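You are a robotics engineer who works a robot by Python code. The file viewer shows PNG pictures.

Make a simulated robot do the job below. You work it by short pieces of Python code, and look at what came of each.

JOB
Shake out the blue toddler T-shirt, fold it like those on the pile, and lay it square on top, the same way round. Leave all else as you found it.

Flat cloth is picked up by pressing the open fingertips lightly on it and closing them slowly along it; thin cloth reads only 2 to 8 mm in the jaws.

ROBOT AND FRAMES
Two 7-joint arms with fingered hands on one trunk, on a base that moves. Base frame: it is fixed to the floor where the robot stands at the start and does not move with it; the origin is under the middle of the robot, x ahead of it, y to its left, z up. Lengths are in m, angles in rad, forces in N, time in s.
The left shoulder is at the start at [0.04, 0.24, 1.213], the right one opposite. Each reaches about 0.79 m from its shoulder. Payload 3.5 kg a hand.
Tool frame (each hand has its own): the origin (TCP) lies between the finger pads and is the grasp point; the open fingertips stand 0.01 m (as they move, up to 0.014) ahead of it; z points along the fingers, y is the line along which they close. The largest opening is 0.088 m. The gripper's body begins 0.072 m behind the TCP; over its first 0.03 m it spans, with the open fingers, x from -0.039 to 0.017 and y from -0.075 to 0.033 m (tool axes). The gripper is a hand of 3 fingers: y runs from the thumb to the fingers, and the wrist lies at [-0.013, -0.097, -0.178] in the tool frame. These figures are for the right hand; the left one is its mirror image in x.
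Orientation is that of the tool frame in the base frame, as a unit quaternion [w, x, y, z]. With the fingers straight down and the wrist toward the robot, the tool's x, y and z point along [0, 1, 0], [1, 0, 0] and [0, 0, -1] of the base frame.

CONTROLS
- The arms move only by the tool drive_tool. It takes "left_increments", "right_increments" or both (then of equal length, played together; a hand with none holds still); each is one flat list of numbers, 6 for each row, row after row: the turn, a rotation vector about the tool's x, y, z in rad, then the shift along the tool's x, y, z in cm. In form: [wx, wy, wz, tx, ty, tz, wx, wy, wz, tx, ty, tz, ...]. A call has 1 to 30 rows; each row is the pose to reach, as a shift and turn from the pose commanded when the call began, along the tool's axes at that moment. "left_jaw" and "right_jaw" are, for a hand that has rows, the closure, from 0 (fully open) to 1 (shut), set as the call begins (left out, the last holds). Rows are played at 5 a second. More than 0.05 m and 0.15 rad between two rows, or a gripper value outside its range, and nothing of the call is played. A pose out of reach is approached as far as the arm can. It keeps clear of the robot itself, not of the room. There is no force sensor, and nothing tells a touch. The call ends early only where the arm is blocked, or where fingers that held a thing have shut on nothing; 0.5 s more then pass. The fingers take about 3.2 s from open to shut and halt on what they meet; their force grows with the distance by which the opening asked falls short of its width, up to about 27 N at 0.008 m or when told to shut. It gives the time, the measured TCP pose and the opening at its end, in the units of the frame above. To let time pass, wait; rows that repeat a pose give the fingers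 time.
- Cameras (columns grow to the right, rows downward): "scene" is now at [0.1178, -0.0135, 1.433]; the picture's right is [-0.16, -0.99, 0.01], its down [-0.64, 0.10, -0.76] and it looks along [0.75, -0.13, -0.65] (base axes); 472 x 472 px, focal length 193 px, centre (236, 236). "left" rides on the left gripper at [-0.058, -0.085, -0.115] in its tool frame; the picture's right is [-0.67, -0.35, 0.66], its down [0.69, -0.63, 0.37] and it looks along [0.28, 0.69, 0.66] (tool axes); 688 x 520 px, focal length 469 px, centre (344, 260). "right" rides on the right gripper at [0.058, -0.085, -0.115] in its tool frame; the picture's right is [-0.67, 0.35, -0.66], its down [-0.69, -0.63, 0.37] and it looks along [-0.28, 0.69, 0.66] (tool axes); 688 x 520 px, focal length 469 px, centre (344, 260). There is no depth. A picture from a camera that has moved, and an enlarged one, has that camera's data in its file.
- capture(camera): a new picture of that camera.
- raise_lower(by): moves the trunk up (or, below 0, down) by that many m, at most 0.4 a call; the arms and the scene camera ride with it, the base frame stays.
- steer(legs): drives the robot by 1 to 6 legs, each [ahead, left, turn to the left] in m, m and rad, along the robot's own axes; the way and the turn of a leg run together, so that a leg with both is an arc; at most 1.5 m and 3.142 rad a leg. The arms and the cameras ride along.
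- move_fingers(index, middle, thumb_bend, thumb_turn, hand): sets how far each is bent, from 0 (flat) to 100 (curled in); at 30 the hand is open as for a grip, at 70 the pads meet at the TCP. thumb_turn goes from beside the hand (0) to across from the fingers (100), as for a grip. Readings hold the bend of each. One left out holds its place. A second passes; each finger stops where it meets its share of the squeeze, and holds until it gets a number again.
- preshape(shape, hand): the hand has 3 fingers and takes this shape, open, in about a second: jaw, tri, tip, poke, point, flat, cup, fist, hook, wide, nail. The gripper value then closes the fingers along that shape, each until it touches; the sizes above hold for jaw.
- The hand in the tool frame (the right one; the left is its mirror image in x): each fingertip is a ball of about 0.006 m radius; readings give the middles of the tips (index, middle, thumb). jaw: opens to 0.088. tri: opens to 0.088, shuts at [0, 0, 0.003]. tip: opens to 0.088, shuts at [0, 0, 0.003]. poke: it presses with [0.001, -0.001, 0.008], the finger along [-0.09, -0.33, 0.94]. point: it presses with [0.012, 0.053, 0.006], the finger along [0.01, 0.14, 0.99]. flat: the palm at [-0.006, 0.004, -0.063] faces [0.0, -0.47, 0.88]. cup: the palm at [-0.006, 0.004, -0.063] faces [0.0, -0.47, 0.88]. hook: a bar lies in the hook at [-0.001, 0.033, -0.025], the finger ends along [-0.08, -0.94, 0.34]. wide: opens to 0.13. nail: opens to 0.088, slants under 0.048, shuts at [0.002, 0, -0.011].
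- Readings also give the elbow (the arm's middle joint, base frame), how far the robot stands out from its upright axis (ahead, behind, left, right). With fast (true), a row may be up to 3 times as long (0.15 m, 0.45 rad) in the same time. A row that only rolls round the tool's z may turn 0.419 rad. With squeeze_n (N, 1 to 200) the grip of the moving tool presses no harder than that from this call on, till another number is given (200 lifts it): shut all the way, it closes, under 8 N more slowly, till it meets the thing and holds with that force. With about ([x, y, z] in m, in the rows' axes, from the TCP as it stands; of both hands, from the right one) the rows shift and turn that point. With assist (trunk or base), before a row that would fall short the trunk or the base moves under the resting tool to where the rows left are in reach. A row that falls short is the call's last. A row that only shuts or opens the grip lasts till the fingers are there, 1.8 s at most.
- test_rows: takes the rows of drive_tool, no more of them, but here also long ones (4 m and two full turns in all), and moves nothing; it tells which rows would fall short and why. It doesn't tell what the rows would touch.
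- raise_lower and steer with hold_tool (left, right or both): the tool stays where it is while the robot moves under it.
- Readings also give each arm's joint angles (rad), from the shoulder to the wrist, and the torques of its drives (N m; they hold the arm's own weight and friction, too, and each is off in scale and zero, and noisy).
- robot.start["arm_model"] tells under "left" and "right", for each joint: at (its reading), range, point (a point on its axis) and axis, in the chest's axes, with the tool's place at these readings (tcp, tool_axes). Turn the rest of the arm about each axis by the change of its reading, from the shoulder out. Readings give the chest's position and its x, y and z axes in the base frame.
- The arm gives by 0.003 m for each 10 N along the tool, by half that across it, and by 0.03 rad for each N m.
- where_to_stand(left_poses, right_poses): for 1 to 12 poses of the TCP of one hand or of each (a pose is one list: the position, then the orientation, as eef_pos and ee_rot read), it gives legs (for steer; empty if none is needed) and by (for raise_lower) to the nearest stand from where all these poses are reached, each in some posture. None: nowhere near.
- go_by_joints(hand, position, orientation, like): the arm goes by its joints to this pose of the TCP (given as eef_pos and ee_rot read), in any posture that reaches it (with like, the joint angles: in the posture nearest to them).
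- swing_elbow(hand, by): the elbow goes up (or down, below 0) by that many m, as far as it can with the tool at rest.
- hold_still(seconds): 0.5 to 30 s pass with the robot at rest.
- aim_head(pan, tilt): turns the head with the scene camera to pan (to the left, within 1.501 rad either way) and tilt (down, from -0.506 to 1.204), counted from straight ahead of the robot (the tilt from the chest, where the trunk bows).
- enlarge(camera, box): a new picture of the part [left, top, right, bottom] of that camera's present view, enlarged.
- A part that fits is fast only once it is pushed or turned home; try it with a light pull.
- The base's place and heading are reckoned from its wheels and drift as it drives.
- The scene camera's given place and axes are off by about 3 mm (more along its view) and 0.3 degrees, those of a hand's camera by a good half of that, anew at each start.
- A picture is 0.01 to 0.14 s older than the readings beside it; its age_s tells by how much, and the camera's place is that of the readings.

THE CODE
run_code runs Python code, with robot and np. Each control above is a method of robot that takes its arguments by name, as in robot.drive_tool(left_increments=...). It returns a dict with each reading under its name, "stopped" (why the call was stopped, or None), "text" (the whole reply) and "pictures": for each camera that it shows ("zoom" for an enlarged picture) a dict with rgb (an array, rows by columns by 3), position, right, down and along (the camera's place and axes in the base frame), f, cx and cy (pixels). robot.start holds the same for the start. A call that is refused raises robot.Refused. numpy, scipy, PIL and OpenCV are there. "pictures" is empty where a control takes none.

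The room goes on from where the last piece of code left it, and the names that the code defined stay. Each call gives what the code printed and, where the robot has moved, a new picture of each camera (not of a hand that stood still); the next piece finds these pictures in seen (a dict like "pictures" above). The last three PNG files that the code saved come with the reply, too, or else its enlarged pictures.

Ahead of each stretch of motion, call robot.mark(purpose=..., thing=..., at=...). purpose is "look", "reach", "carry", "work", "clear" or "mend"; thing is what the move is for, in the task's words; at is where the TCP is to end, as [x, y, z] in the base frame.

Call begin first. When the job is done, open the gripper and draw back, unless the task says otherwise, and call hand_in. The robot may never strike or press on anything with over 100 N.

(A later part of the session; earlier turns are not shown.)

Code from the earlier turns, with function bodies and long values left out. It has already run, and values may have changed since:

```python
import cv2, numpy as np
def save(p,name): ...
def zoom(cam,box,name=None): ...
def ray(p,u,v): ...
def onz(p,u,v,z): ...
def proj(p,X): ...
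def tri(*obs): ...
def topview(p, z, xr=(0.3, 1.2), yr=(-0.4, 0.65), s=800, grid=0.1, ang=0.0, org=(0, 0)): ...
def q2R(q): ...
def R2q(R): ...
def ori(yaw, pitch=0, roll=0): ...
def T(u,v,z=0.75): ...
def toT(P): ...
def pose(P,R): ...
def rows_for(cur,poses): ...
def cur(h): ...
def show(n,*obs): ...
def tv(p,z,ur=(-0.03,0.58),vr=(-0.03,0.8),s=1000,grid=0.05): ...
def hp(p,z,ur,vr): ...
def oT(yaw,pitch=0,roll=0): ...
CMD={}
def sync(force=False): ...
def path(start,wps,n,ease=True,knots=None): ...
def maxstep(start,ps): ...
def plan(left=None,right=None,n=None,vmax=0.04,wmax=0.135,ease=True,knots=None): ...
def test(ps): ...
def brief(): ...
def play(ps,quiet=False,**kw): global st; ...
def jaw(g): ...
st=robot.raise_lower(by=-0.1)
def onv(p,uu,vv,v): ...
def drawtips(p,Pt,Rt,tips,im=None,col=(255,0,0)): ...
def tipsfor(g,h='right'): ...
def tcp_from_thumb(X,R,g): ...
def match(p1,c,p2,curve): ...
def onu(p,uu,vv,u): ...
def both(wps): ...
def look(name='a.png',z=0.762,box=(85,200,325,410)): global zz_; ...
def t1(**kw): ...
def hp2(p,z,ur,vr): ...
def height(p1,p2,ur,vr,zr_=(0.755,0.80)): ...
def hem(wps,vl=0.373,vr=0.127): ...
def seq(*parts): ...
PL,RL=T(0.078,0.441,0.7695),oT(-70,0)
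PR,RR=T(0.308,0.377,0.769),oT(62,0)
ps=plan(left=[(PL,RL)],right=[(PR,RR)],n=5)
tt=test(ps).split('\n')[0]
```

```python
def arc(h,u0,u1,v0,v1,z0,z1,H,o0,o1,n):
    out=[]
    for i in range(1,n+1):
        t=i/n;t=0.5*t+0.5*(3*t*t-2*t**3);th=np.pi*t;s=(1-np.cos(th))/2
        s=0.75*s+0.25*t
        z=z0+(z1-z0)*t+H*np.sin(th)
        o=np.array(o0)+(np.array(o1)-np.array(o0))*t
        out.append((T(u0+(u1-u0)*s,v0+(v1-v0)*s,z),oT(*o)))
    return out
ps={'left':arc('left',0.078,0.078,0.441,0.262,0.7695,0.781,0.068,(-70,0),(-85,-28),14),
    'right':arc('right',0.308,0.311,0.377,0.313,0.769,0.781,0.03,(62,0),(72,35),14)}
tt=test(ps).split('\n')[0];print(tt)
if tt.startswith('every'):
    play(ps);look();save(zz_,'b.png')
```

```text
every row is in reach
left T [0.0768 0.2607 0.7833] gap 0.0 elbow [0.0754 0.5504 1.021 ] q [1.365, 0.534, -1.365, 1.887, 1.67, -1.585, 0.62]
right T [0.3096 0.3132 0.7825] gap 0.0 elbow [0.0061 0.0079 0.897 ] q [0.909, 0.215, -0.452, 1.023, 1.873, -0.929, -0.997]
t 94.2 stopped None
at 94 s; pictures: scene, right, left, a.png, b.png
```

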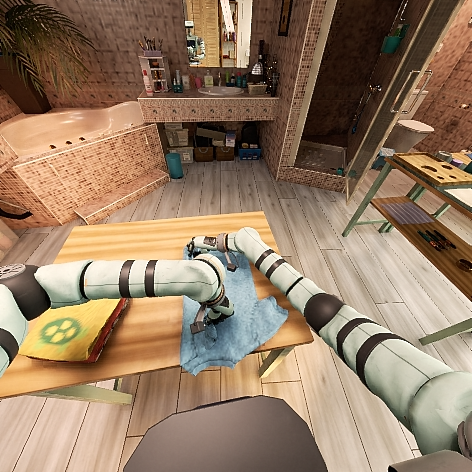

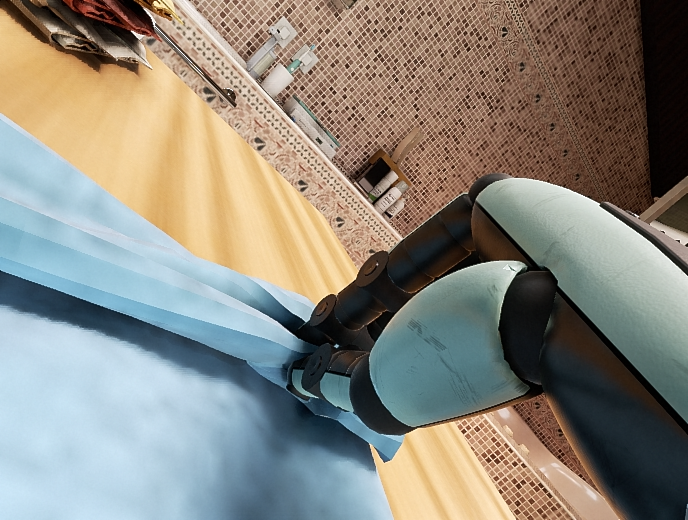

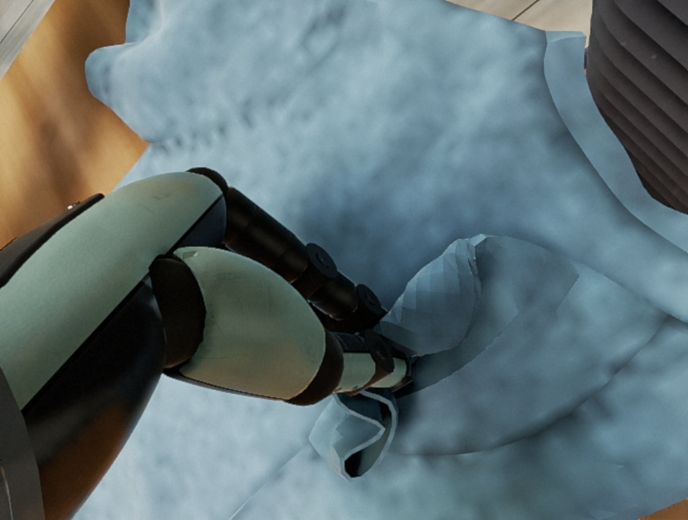

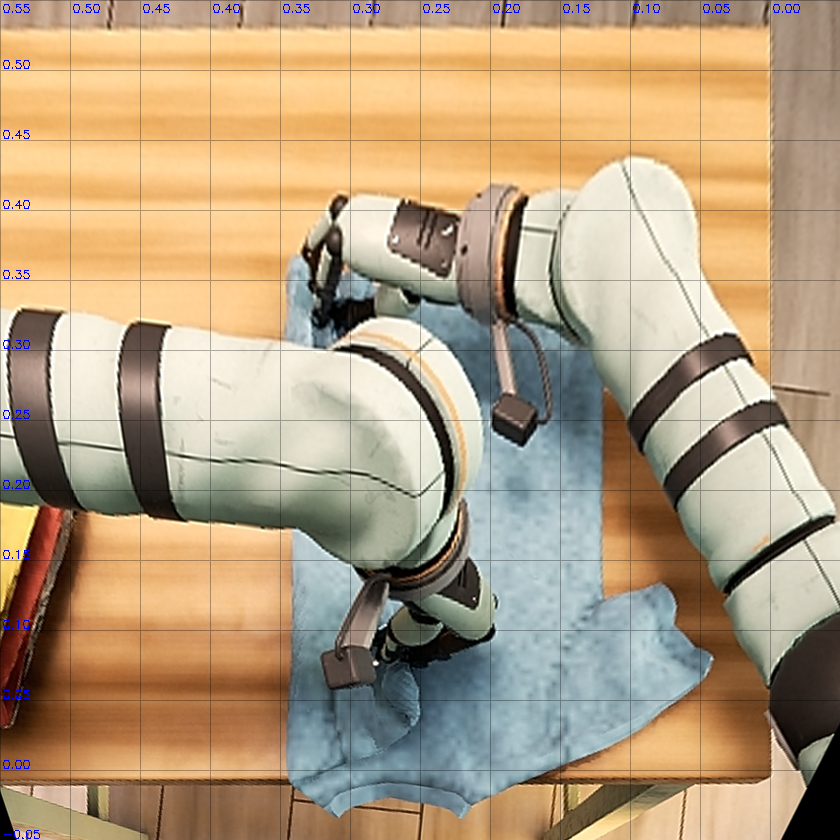

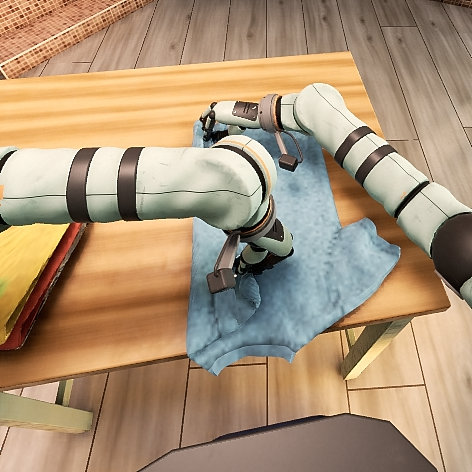

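```python
robot.mark(purpose="clear",thing="blue toddler T-shirt, left fold",at=[float(v) for v in T(0.30,0.245,0.83)])
ps=seq(dict(left=[(T(0.078,0.258,0.784),oT(-85,-28))],right=[(T(0.311,0.309,0.784),oT(72,35))],n=4,ease=False),
       dict(left=[(T(0.08,0.232,0.788),oT(-85,-28)),(T(0.09,0.215,0.83),oT(-80,-15))],right=[(T(0.309,0.275,0.786),oT(72,35)),(T(0.295,0.235,0.83),oT(72,25))],n=7))
tt=test(ps).split('\n')[0];print(tt)
if tt.startswith('every'):
    play(ps,left_jaw=jaw(0.025),right_jaw=jaw(0.025));look();save(zz_,'b.png')
```

```text
every row is in reach
left T [0.0888 0.2139 0.8323] gap 0.027 elbow [0.0761 0.5516 1.0231] q [1.358, 0.536, -1.222, 1.927, 1.606, -1.482, 0.663]
right T [0.2947 0.2353 0.8311] gap 0.027 elbow [ 0.0096 -0.0731  0.922 ] q [0.909, 0.504, -0.536, 1.37, 1.789, -1.059, -0.545]
t 97.9 stopped None
at 98 s; pictures: scene, right, left, a.png, b.png
```

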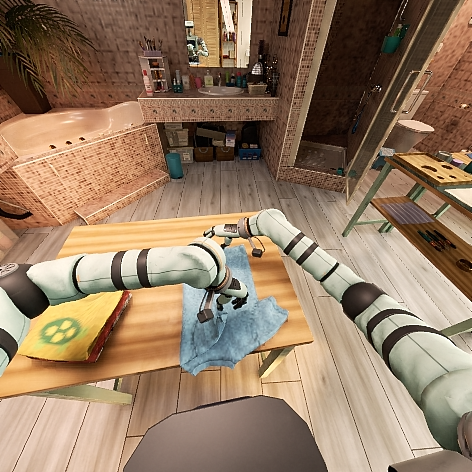

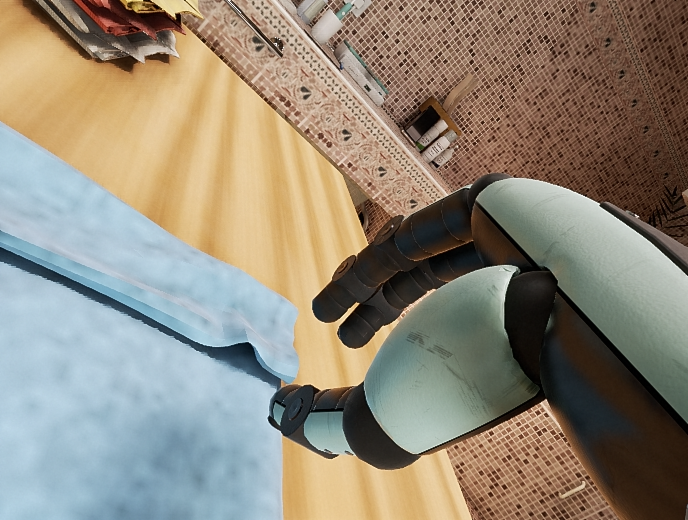

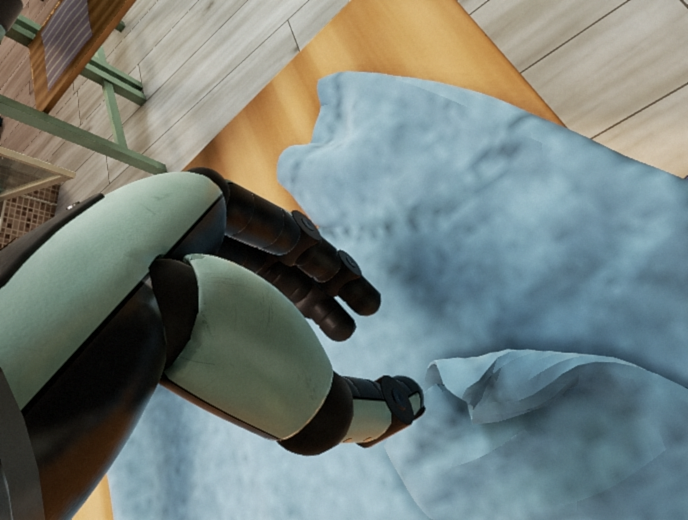

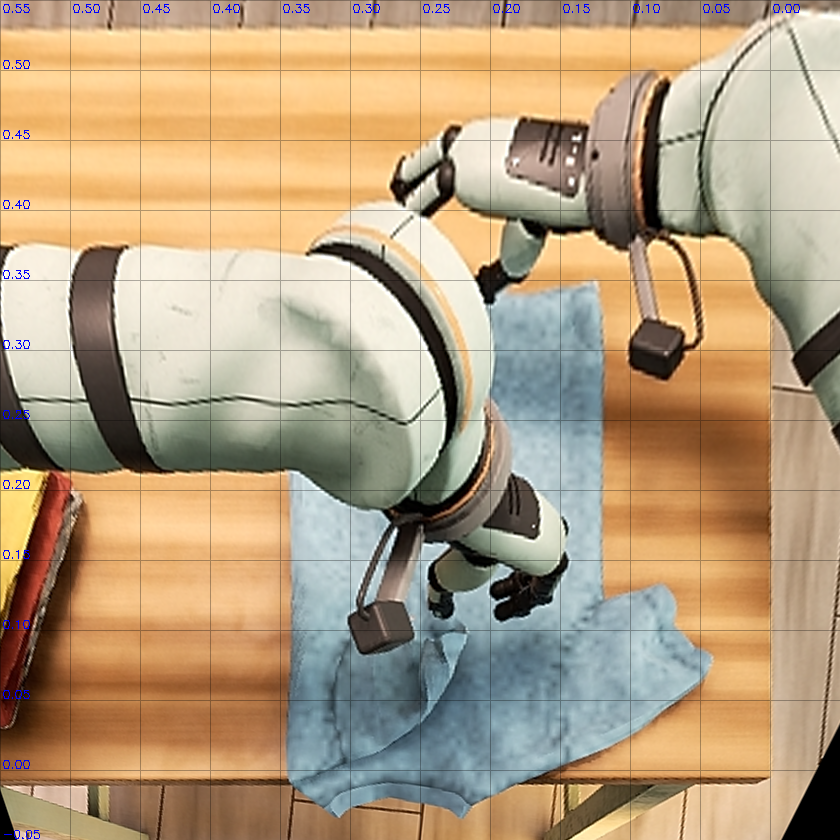

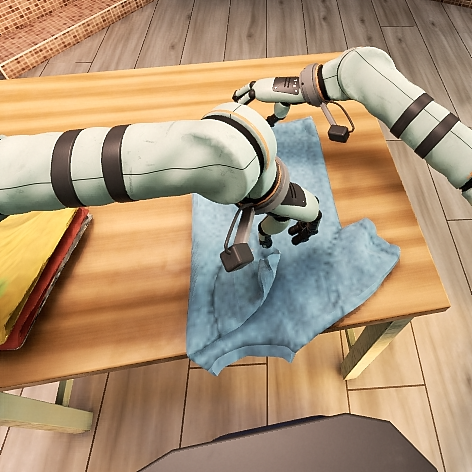

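```python
ps=plan(right=[(T(0.24,0.11,0.85),oT(72,15)),(T(0.12,0.065,0.84),oT(70,3)),(T(0.076,0.061,0.812),oT(70,0))],
        left=[(T(0.12,0.255,0.86),oT(-75,-8)),(T(0.24,0.215,0.85),oT(-66,0)),(T(0.312,0.131,0.81),oT(-60,0))],vmax=0.035)
tt=test(ps).split('\n')[0];print(len(ps['left']),tt)
if tt.startswith('every'):
    robot.mark(purpose="reach",thing="blue toddler T-shirt, right sleeve and right hem corner",at=[float(v) for v in T(0.078,0.061,0.769)])
    play(ps,left_jaw=jaw(0.045),right_jaw=jaw(0.048));look()
```

```text
13 every row is in reach
left T [0.3115 0.1295 0.8113] gap 0.0445 elbow [0.0709 0.4268 1.016 ] q [1.424, 0.119, -0.99, 0.805, 1.485, -1.047, 0.07]
right T [0.0757 0.0611 0.8132] gap 0.0471 elbow [-0.1364 -0.2519  0.995 ] q [0.41, 1.211, -0.487, 2.283, 1.648, -1.15, -0.016]
t 101.3 stopped None
at 101 s; pictures: scene, right, left, a.png
```

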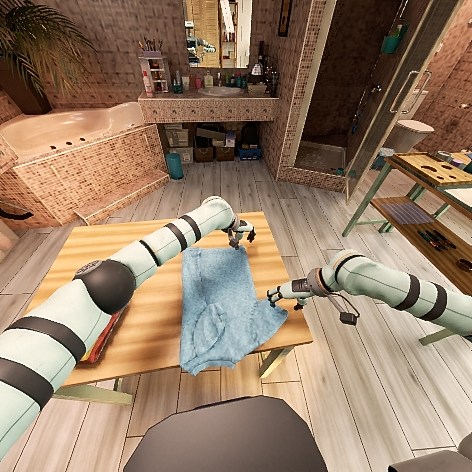

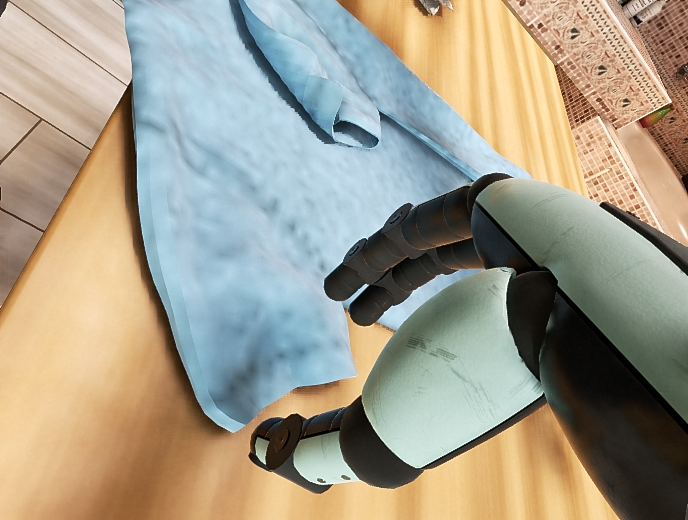

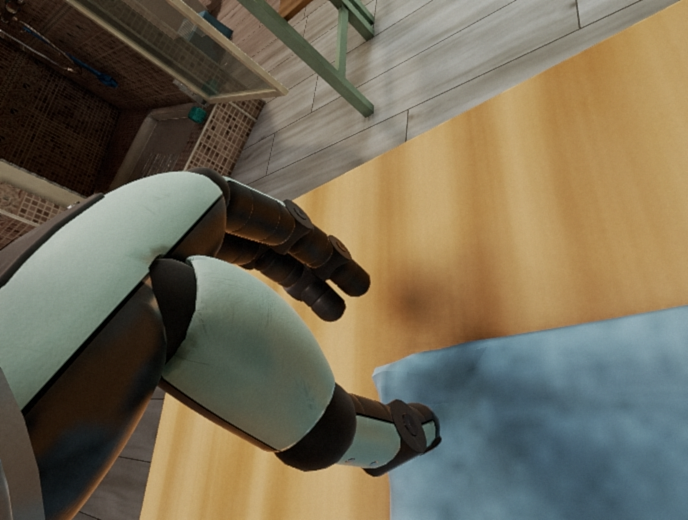

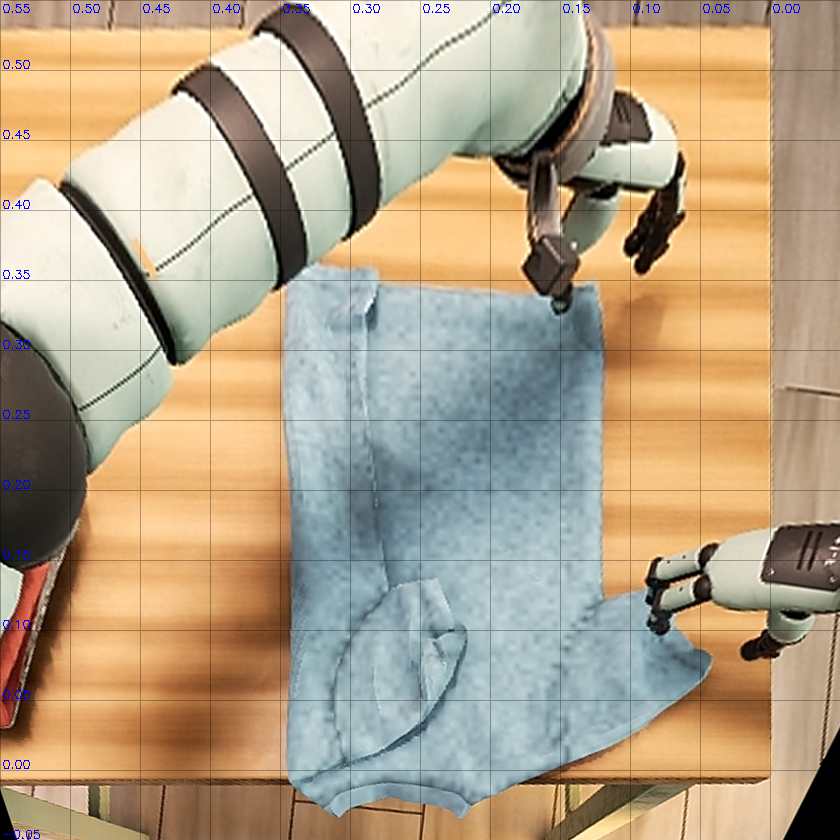

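```python
for c in [(233,431),(295,389),(356,375),(343,302),(185,365),(150,275)]: print('R',toT(onz(seen['right'],*c,0.767)))
for c in [(373,374),(415,354),(480,340),(600,320),(390,519)]: print('L',toT(onz(seen['left'],*c,0.766)))
PR,RR=T(0.079,0.062,0.769),oT(70,0)
PL,RL=T(0.31,0.132,0.769),oT(-60,0)
print([toT(PR+RR@np.array(t)) for t in st['right_fingertips']])
print([toT(PL+RL@np.array(t)) for t in st['left_fingertips']])
```

```text
R [0.0744 0.0411 0.767 ]
R [0.0983 0.0639 0.767 ]
R [0.131  0.0804 0.767 ]
R [0.1185 0.1144 0.767 ]
R [0.0501 0.0583 0.767 ]
R [0.0277 0.0856 0.767 ]
L [0.3429 0.1242 0.766 ]
L [0.3211 0.119  0.766 ]
L [0.2922 0.1184 0.766 ]
L [0.2507 0.1194 0.766 ]
L [0.3347 0.179  0.766 ]
[array([0.084 , 0.0923, 0.7661]), array([0.098 , 0.0874, 0.7659]), array([0.0688, 0.0329, 0.766 ])]
[array([0.3196, 0.1044, 0.766 ]), array([0.3314, 0.1123, 0.7651]), array([0.2954, 0.1567, 0.7665])]
at 101 s; pictures: none, as the robot has not moved
```

```python
PR=T(0.078,0.060,0.7692)
ps=plan(left=[(PL,RL)],right=[(PR,RR)],n=5)
tt=test(ps).split('\n')[0];print(tt)
if tt.startswith('every'):
    play(ps)
    robot.mark(purpose="work",thing="blue toddler T-shirt, fold the right side in",at=[float(v) for v in T(0.078,0.25,0.785)])
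    play({'left':[CMD['left']]*2,'right':[CMD['right']]*2},left_jaw=1,right_jaw=1)
    print(st['left_fingertips'],st['right_fingertips'])
    look()
```

```text
every row is in reach
left T [0.3088 0.1307 0.7713] gap 0.0445 elbow [0.0612 0.4169 0.999 ] q [1.375, 0.068, -0.991, 0.707, 1.457, -0.963, -0.031]
right T [0.0769 0.0603 0.7708] gap 0.0471 elbow [-0.1451 -0.2429  0.97  ] q [0.36, 1.134, -0.536, 2.199, 1.56, -1.107, -0.112]
t 102.6 stopped None
left T [0.3083 0.1304 0.7721] gap 0.0 elbow [0.0614 0.4159 0.999 ] q [1.377, 0.066, -0.991, 0.705, 1.459, -0.965, -0.031]
right T [0.0774 0.0598 0.7709] gap 0.0 elbow [-0.1451 -0.2429  0.97  ] q [0.361, 1.134, -0.536, 2.197, 1.562, -1.107, -0.113]
t 105.5 stopped None
[[-0.005, 0.003, 0.0041], [0.0099, 0.0008, 0.0029], [-0.0003, -0.0092, 0.0031]] [[0.005, 0.0018, 0.0029], [-0.01, 0.0018, 0.0024], [0.0001, -0.008, 0.0033]]
at 105 s; pictures: scene, right, left, a.png
```

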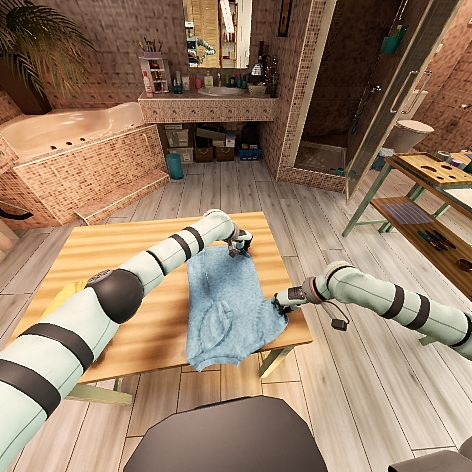

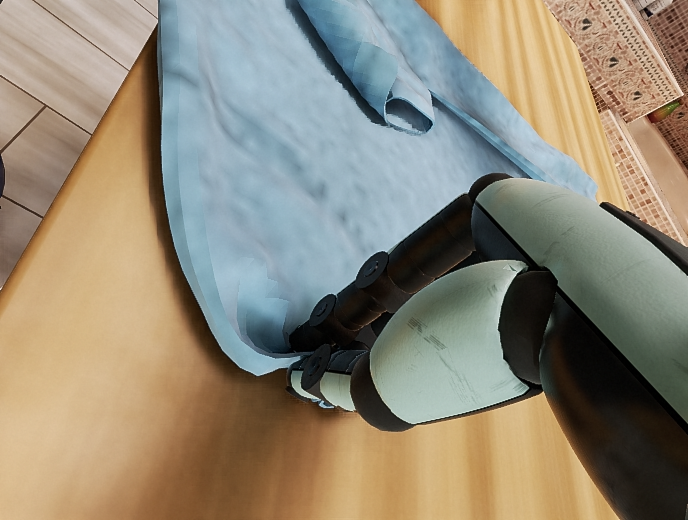

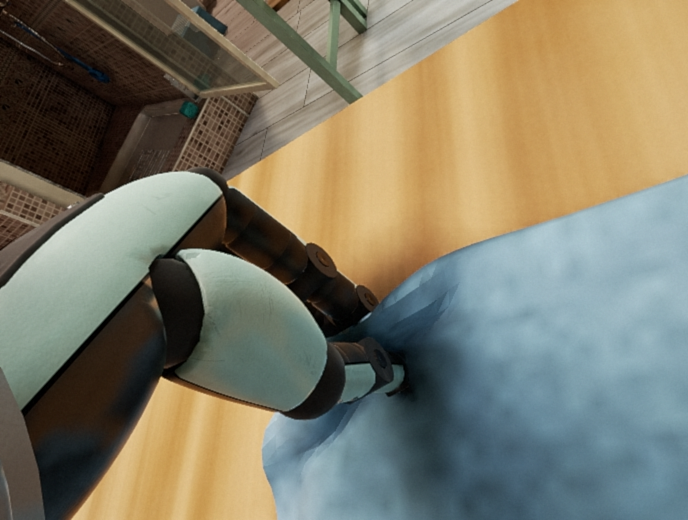

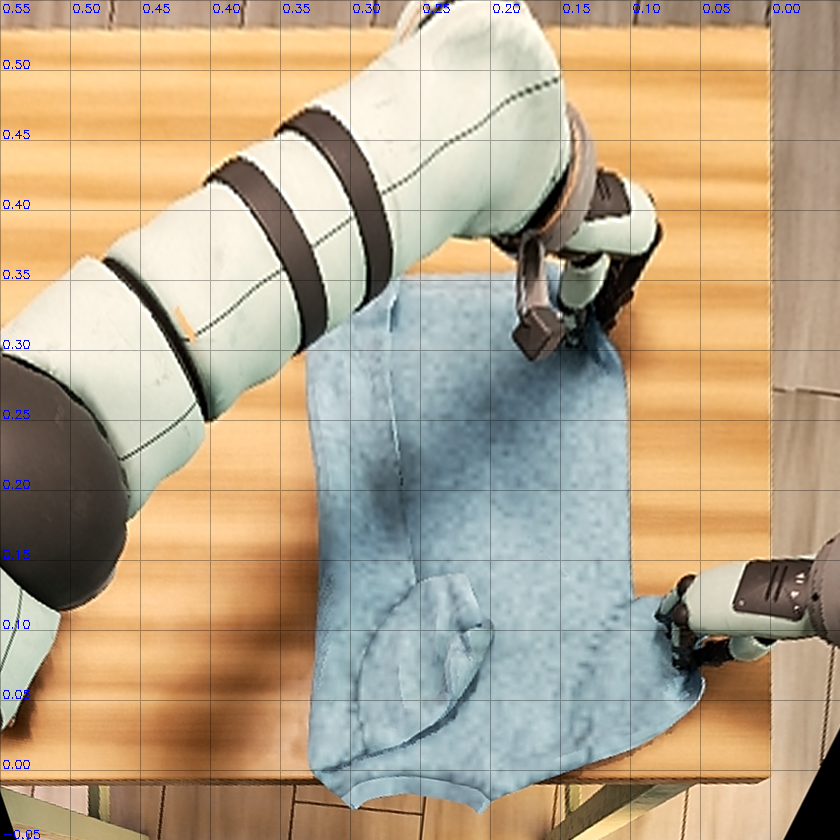

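```python
ps={'right':arc('right',0.078,0.08,0.060,0.252,0.7692,0.79,0.07,(70,0),(85,-28),14),
    'left':arc('left',0.31,0.313,0.132,0.206,0.769,0.781,0.032,(-60,0),(-72,35),14)}
tt=test(ps).split('\n')[0];print(tt)
if tt.startswith('every'):
    play(ps);look();save(zz_,'b.png')
```

```text
every row is in reach
left T [0.3124 0.205  0.7824] gap 0.0 elbow [0.0141 0.517  0.908 ] q [0.948, 0.265, -0.56, 1.002, 1.983, -0.867, -1.044]
right T [0.0787 0.2527 0.7917] gap 0.0 elbow [ 0.0591 -0.0378  0.981 ] q [1.213, 0.496, -1.178, 1.894, 1.689, -1.817, 0.642]
t 109.3 stopped None
at 109 s; pictures: scene, right, left, a.png, b.png
```

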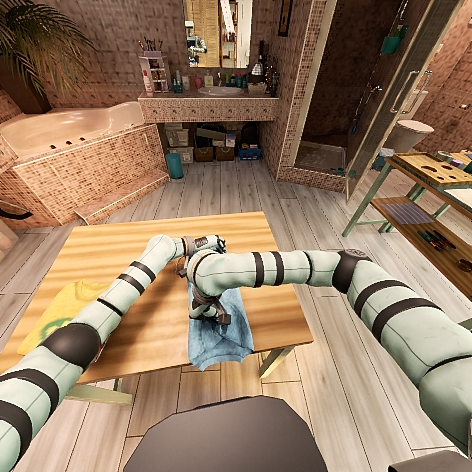

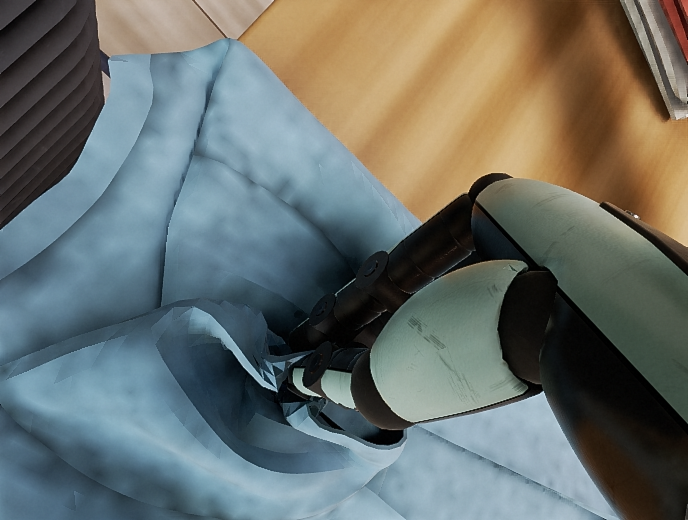

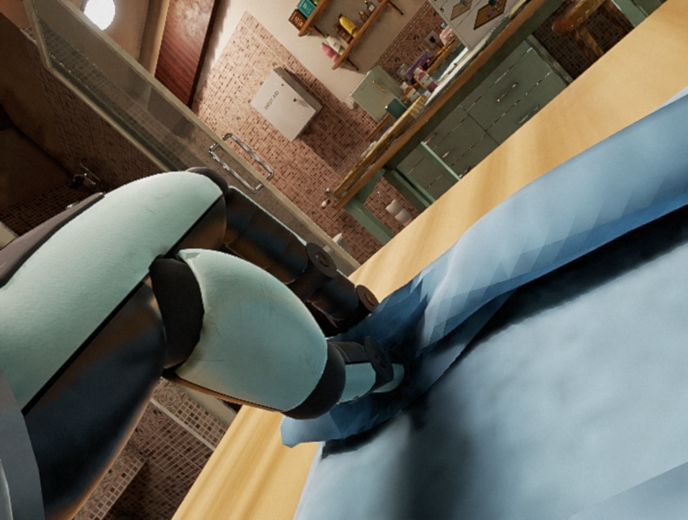

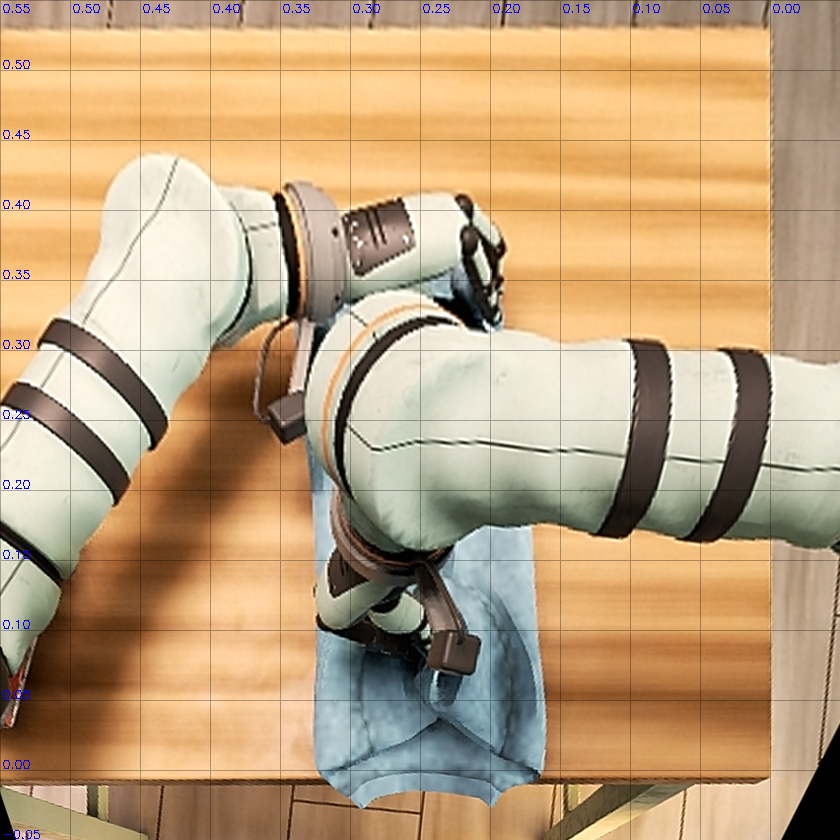

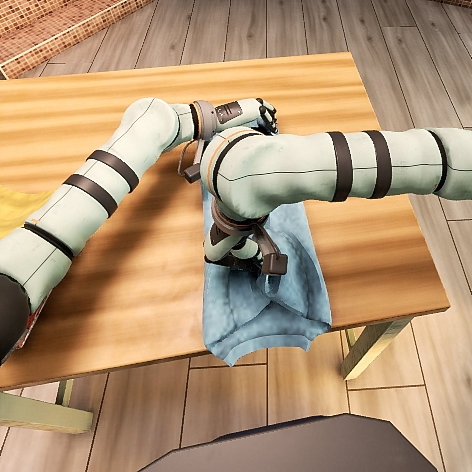

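```python
za=zoom('scene',[195,225,255,285],'a.png')
for c in [(688,92),(600,145),(480,218),(440,265),(380,305)]: print(toT(onz(seen['left'],*c,0.775)),toT(onz(seen['left'],*c,0.785)))
```

```text
[0.2046 0.1722 0.775 ] [0.2065 0.1994 0.785 ]
[0.2276 0.1638 0.775 ] [0.2251 0.1927 0.785 ]
[0.2748 0.1474 0.775 ] [0.2634 0.1793 0.785 ]
[0.2932 0.1627 0.775 ] [0.2783 0.1918 0.785 ]
[0.3299 0.1569 0.775 ] [0.3081 0.187  0.785 ]
at 109 s; pictures: a.png
```

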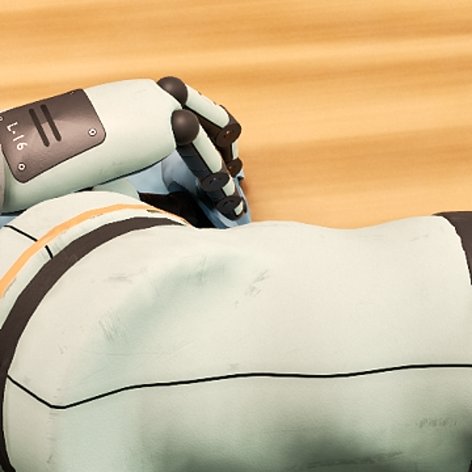

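```python
robot.mark(purpose="clear",thing="blue toddler T-shirt, right fold",at=[float(v) for v in T(0.09,0.29,0.84)])
ps=seq(dict(left=[(T(0.313,0.195,0.780),oT(-72,35))],right=[(T(0.08,0.25,0.79),oT(85,-28))],n=2,ease=False))
play(ps,quiet=True)
ps=seq(dict(right=[(T(0.08,0.252,0.794),oT(85,-28))],left=[(T(0.313,0.199,0.784),oT(-72,35))],n=4,ease=False),
       dict(right=[(T(0.08,0.278,0.798),oT(85,-28)),(T(0.09,0.275,0.85),oT(80,-15))],left=[(T(0.311,0.235,0.787),oT(-72,35)),(T(0.305,0.28,0.84),oT(-65,22))],n=7))
tt=test(ps).split('\n')[0];print(tt)
if tt.startswith('every'):
    play(ps,left_jaw=jaw(0.025),right_jaw=jaw(0.025));look();save(zz_,'b.png')
```

```text
every row is in reach
left T [0.3046 0.2789 0.8413] gap 0.0262 elbow [0.0258 0.6105 0.96  ] q [1.026, 0.634, -0.77, 1.429, 1.691, -0.831, -0.337]
right T [0.0889 0.2752 0.8519] gap 0.0251 elbow [ 0.0585 -0.0545  0.99  ] q [1.208, 0.552, -1.016, 2.002, 1.677, -1.726, 0.682]
t 113.5 stopped None
at 113 s; pictures: scene, right, left, a.png, b.png
```

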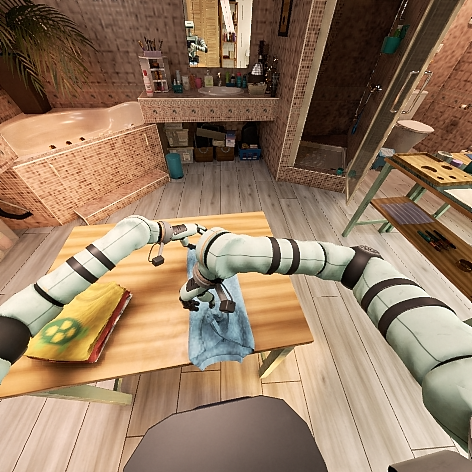

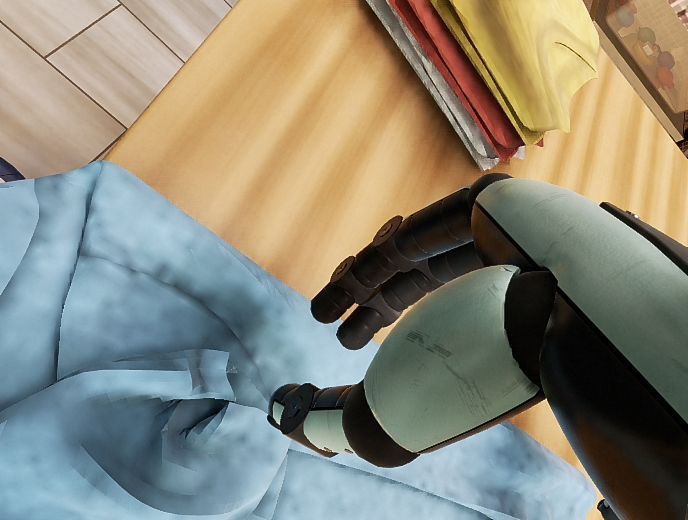

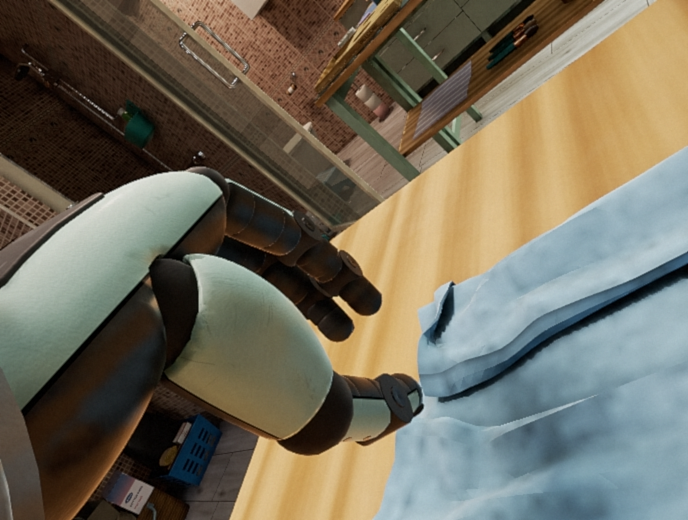

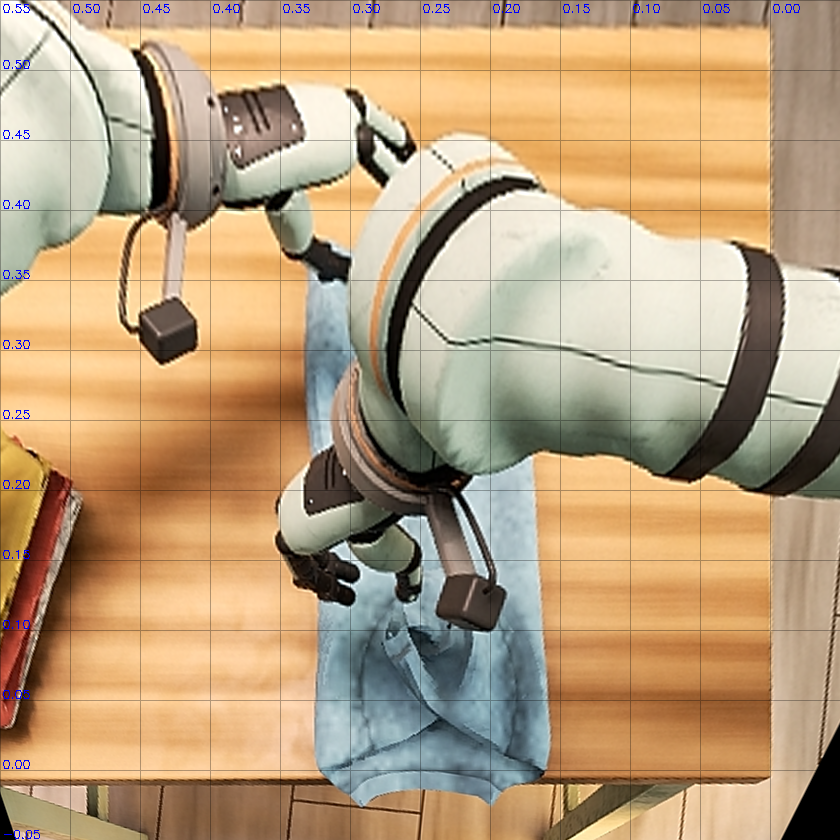

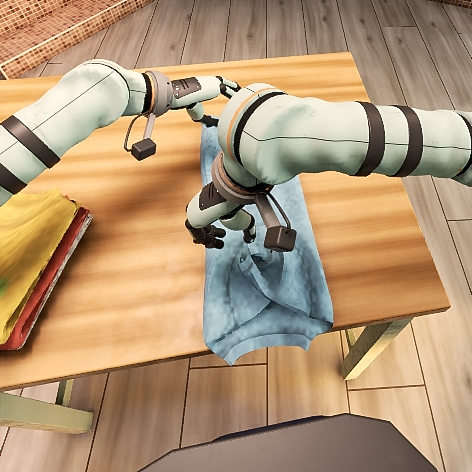

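```python
ps=plan(right=[(T(0.16,0.19,0.87),oT(60,-8)),(T(0.28,0.17,0.85),oT(35,0)),(T(0.345,0.195,0.815),oT(25,0))],
        left=[(T(0.32,0.32,0.845),oT(-45,10)),(T(0.347,0.31,0.815),oT(-25,0))],vmax=0.035)
tt=test(ps).split('\n')[0];print(len(ps['left']),tt)
if tt.startswith('every'):
    robot.mark(purpose="reach",thing="blue toddler T-shirt, hem corners of the strip",at=[float(v) for v in T(0.345,0.195,0.77)])
    play(ps,left_jaw=jaw(0.05),right_jaw=jaw(0.05));look();save(zz_,'b.png')
```

```text
11 every row is in reach
left T [0.3466 0.3091 0.816 ] gap 0.0486 elbow [0.06  0.569 0.995] q [1.22, 0.548, -0.935, 1.319, 1.147, -1.227, 0.869]
right T [0.3444 0.1957 0.8156] gap 0.0483 elbow [ 0.0502 -0.0547  0.973 ] q [1.136, 0.52, -0.792, 1.346, 1.11, -1.316, 0.817]
t 116.8 stopped None
at 117 s; pictures: scene, right, left, a.png, b.png
```

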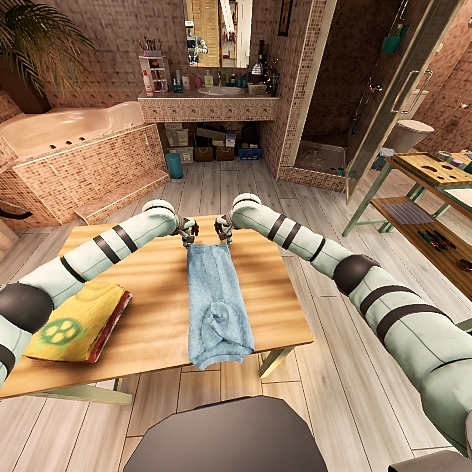

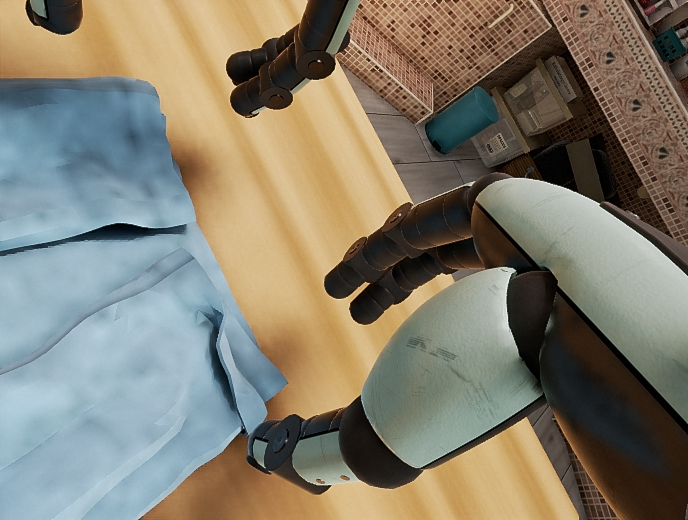

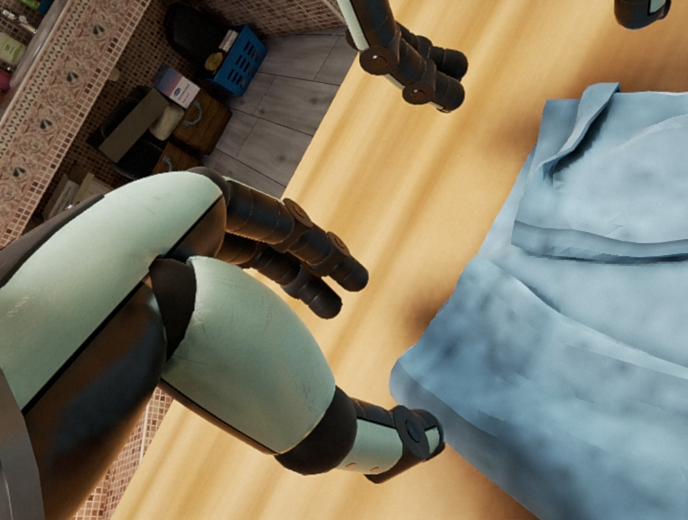

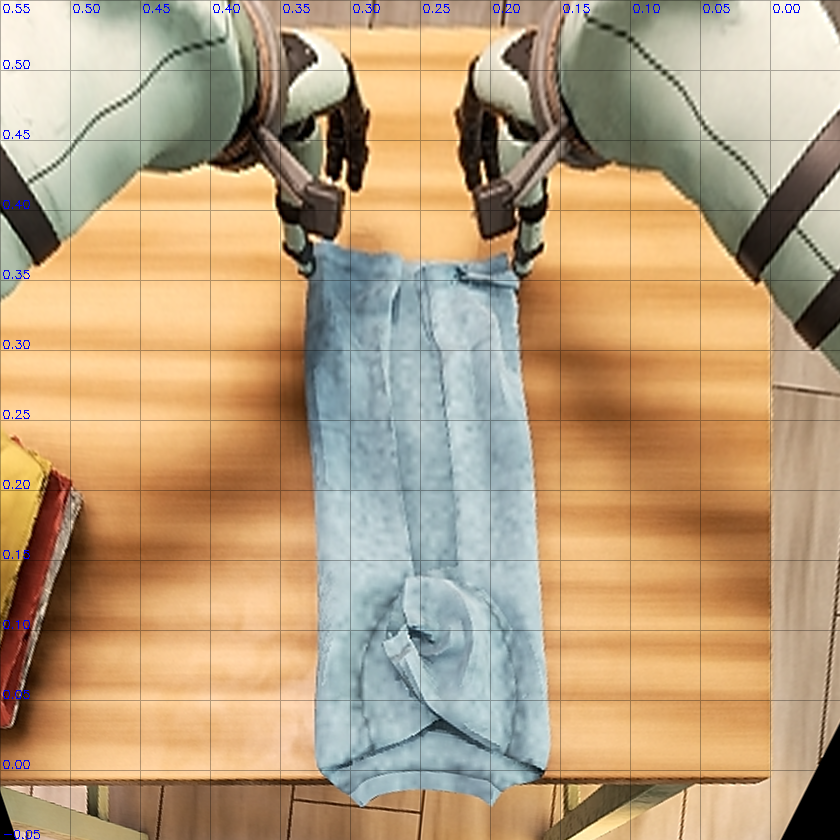

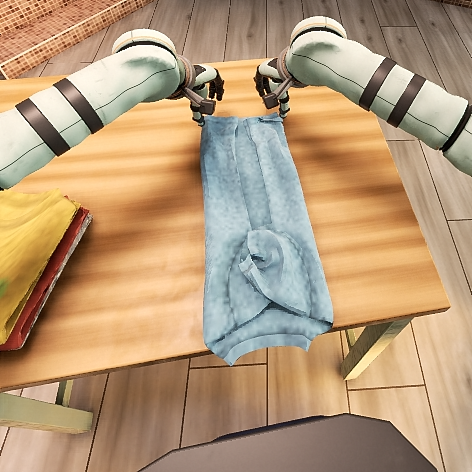

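```python
S10=dict(seen)
show('Rcorner',(S10['right'],288,383),(S10['left'],546,100))
show('Rflap corner',(S10['right'],186,250),(S10['left'],513,243))
show('Lflap corner',(S10['right'],195,220),(S10['left'],478,256))
show('Lcorner',(S10['right'],155,88),(S10['left'],398,362))
show('pleat',(S10['right'],250,433),(S10['left'],618,84))
PR,RR=T(0.346,0.207,0.7705),oT(18,0)
PL,RL=T(0.351,0.304,0.7705),oT(-18,0)
def halffold(n=22):
    out={'left':[],'right':[]}
    for i in range(1,n+1):
        t=i/n;t=0.5*t+0.5*(3*t*t-2*t**3);th=np.pi*t;s=0.6*(1-np.cos(th))/2+0.4*t
        for h,(u0,v0,u1,v1,y) in dict(right=(0.346,0.207,0.017,0.194,18),left=(0.351,0.304,0.017,0.291,-18)).items():
            out[h].append((T(u0+(u1-u0)*s,v0+(v1-v0)*s,0.7705+(0.795-0.7705)*t+0.125*np.sin(th)),oT(y*(1+0.5*t),35*t)))
    return out
ps=plan(left=[(PL,RL)],right=[(PR,RR)],n=5);hf=halffold()
print(test({h:ps[h]+hf[h] for h in ps}))
```

```text
Rcorner [ 0.7844 -0.0971  0.7675] T [0.3615 0.1848 0.7675] [0.0005 0.0005]
Rflap corner [ 0.7831 -0.0286  0.7732] T [0.3421 0.2505 0.7732] [0.0004 0.0004]
Lflap corner [ 0.7939 -0.0214  0.7763] T [0.3507 0.2604 0.7763] [0.0003 0.0003]
Lcorner [0.8083 0.0268 0.7898] T [0.3518 0.3107 0.7898] [0.0001 0.0001]
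pleat [ 0.7569 -0.0971  0.7685] T [0.3349 0.1776 0.7685] [0.0001 0.0001]
left hand would fall short: row 20, 21, 22, 23, 24, 25, 26, 27 (row 20: joint 4 at its end (1 is at the shoulder); short by 0.019 m and 0.035 rad; another posture of the arm reaches the last pose; with assist the robot looks for a place from which the rows are in reach)
right hand would fall short: row 19, 20, 21, 22, 23, 24, 25, 26, 27 (row 19: joint 4 at its end (1 is at the shoulder); short by 0.011 m and 0.017 rad; another posture of the arm reaches the last pose; with assist the robot looks for a place from which the rows are in reach)
left fingertips at the last pose, as now bent (base frame): [[0.496, 0.074, 0.812], [0.505, 0.085, 0.811], [0.461, 0.113, 0.777]]
right fingertips at the last pose, as now bent (base frame): [[0.479, 0.013, 0.812], [0.482, -0.001, 0.812], [0.431, -0.002, 0.776]]
at 117 s; pictures: scene
```

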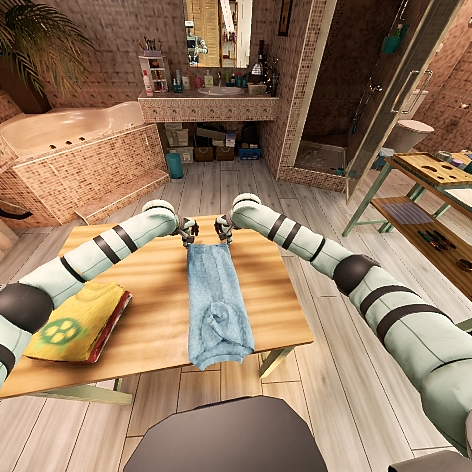

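```python
PR,RR=T(0.345,0.208,0.7697),oT(18,0)
PL,RL=T(0.347,0.303,0.7697),oT(-18,0)
ps=plan(left=[(PL,RL)],right=[(PR,RR)],n=5)
play(ps)
robot.mark(purpose="work",thing="blue toddler T-shirt, fold the hem up to the shoulders",at=[float(v) for v in T(0.02,0.195,0.795)])
play({'left':[CMD['left']]*3,'right':[CMD['right']]*3},left_jaw=1,right_jaw=1)
print(st['left_fingertips'],st['right_fingertips'])
look()
```

```text
left T [0.3466 0.3013 0.7726] gap 0.049 elbow [0.0541 0.5487 0.973 ] q [1.175, 0.463, -0.962, 1.229, 0.986, -1.189, 1.009]
right T [0.3435 0.2085 0.772 ] gap 0.0486 elbow [ 0.0448 -0.0313  0.953 ] q [1.1, 0.428, -0.826, 1.255, 0.937, -1.271, 0.953]
t 118.3 stopped None
left T [0.3463 0.3009 0.7732] gap 0.0 elbow [0.0541 0.5487 0.973 ] q [1.175, 0.464, -0.962, 1.232, 0.986, -1.189, 1.012]
right T [0.3435 0.2091 0.7727] gap 0.0 elbow [ 0.0448 -0.0313  0.953 ] q [1.1, 0.428, -0.826, 1.255, 0.935, -1.269, 0.955]
t 121.4 stopped None
[[-0.0057, -0.0013, 0.0024], [0.0085, 0.0006, 0.0028], [-0.0001, -0.0126, 0.0018]] [[0.0053, 0.0007, 0.0027], [-0.01, -0.0003, 0.004], [0.0006, -0.0111, 0.0027]]
at 122 s; pictures: scene, right, left, a.png
```

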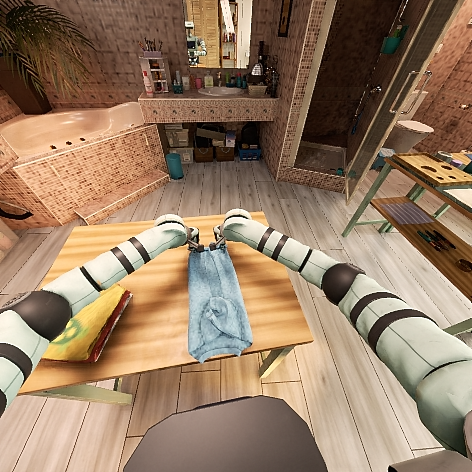

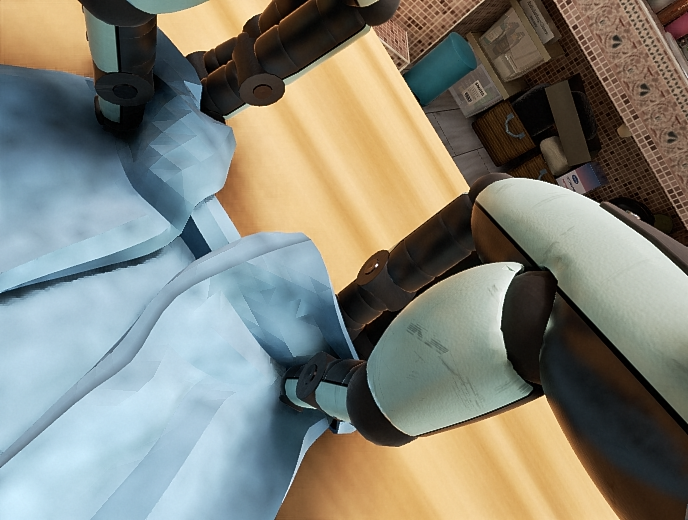

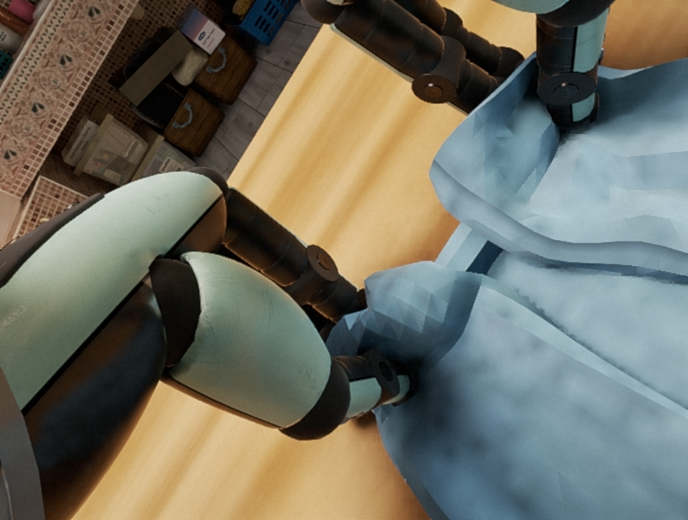

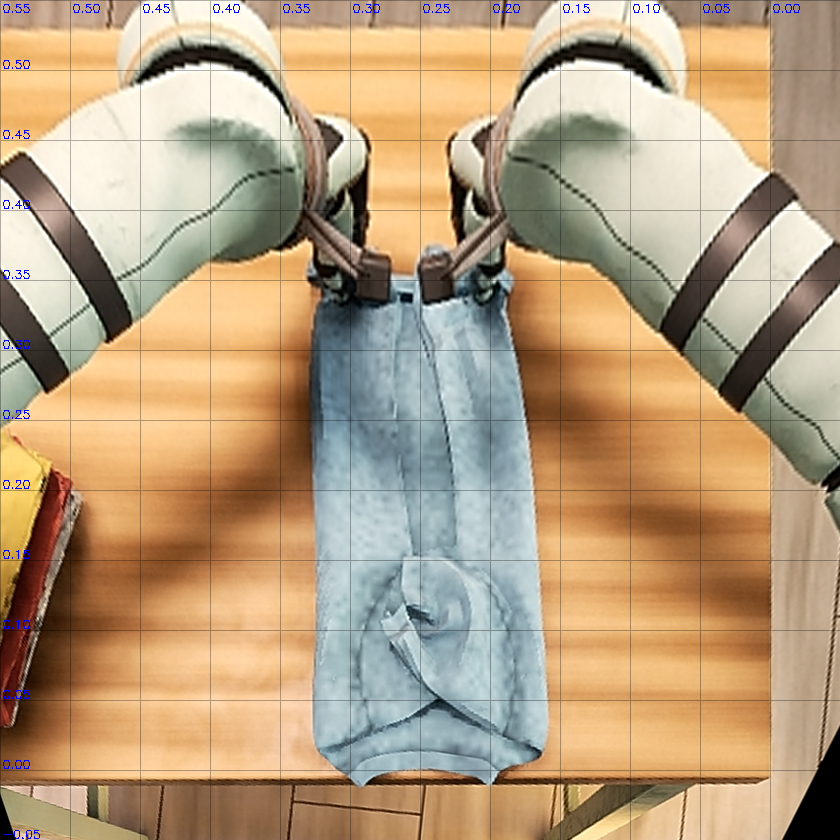

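```python
ps=plan(right=[(T(0.318,0.206,0.825),oT(19,4)),(T(0.275,0.204,0.868),oT(21,9)),(T(0.235,0.202,0.888),oT(22,13))],
        left=[(T(0.32,0.302,0.825),oT(-19,4)),(T(0.277,0.30,0.868),oT(-21,9)),(T(0.237,0.298,0.888),oT(-22,13))],vmax=0.028)
tt=test(ps).split('\n')[0];print(len(ps['left']),tt)
if tt.startswith('every'):
    play(ps)
    print(st['left_fingertips'],st['right_fingertips'])
    if st['left_fingertips'][2][1]<-0.005 and st['right_fingertips'][2][1]<-0.005:
        st=robot.steer(legs=[[-0.10,0,0]]);sync(True);brief();print(st['robot x, y, heading'])
    look(box=(95,190,315,400));save(zz_,'b.png')
```

```text
8 every row is in reach
left T [0.2369 0.2974 0.8895] gap 0.0 elbow [0.0286 0.6268 0.98  ] q [1.073, 0.716, -0.89, 2.04, 0.934, -1.567, 1.436]
right T [0.2342 0.2019 0.8886] gap 0.0 elbow [ 0.0082 -0.1097  0.944 ] q [0.932, 0.66, -0.724, 2.07, 0.934, -1.641, 1.311]
t 127.0 stopped None
[[-0.0063, -0.0005, 0.003], [0.009, -0.0002, 0.0041], [0.0004, -0.0128, 0.003]] [[0.005, 0.0, 0.0029], [-0.0104, -0.0004, 0.0048], [0.0, -0.012, 0.0034]]
left T [0.1385 0.2965 0.8889] gap 0.0 elbow [-0.0699  0.6268  0.98  ] q [1.073, 0.716, -0.89, 2.039, 0.935, -1.567, 1.435]
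right T [0.1362 0.2014 0.888 ] gap 0.0 elbow [-0.091  -0.1109  0.944 ] q [0.932, 0.658, -0.724, 2.068, 0.932, -1.639, 1.309]
t 128.8 stopped None
[0.0757, 0.1725, -0.264]
at 129 s; pictures: scene, right, left, a.png, b.png
```

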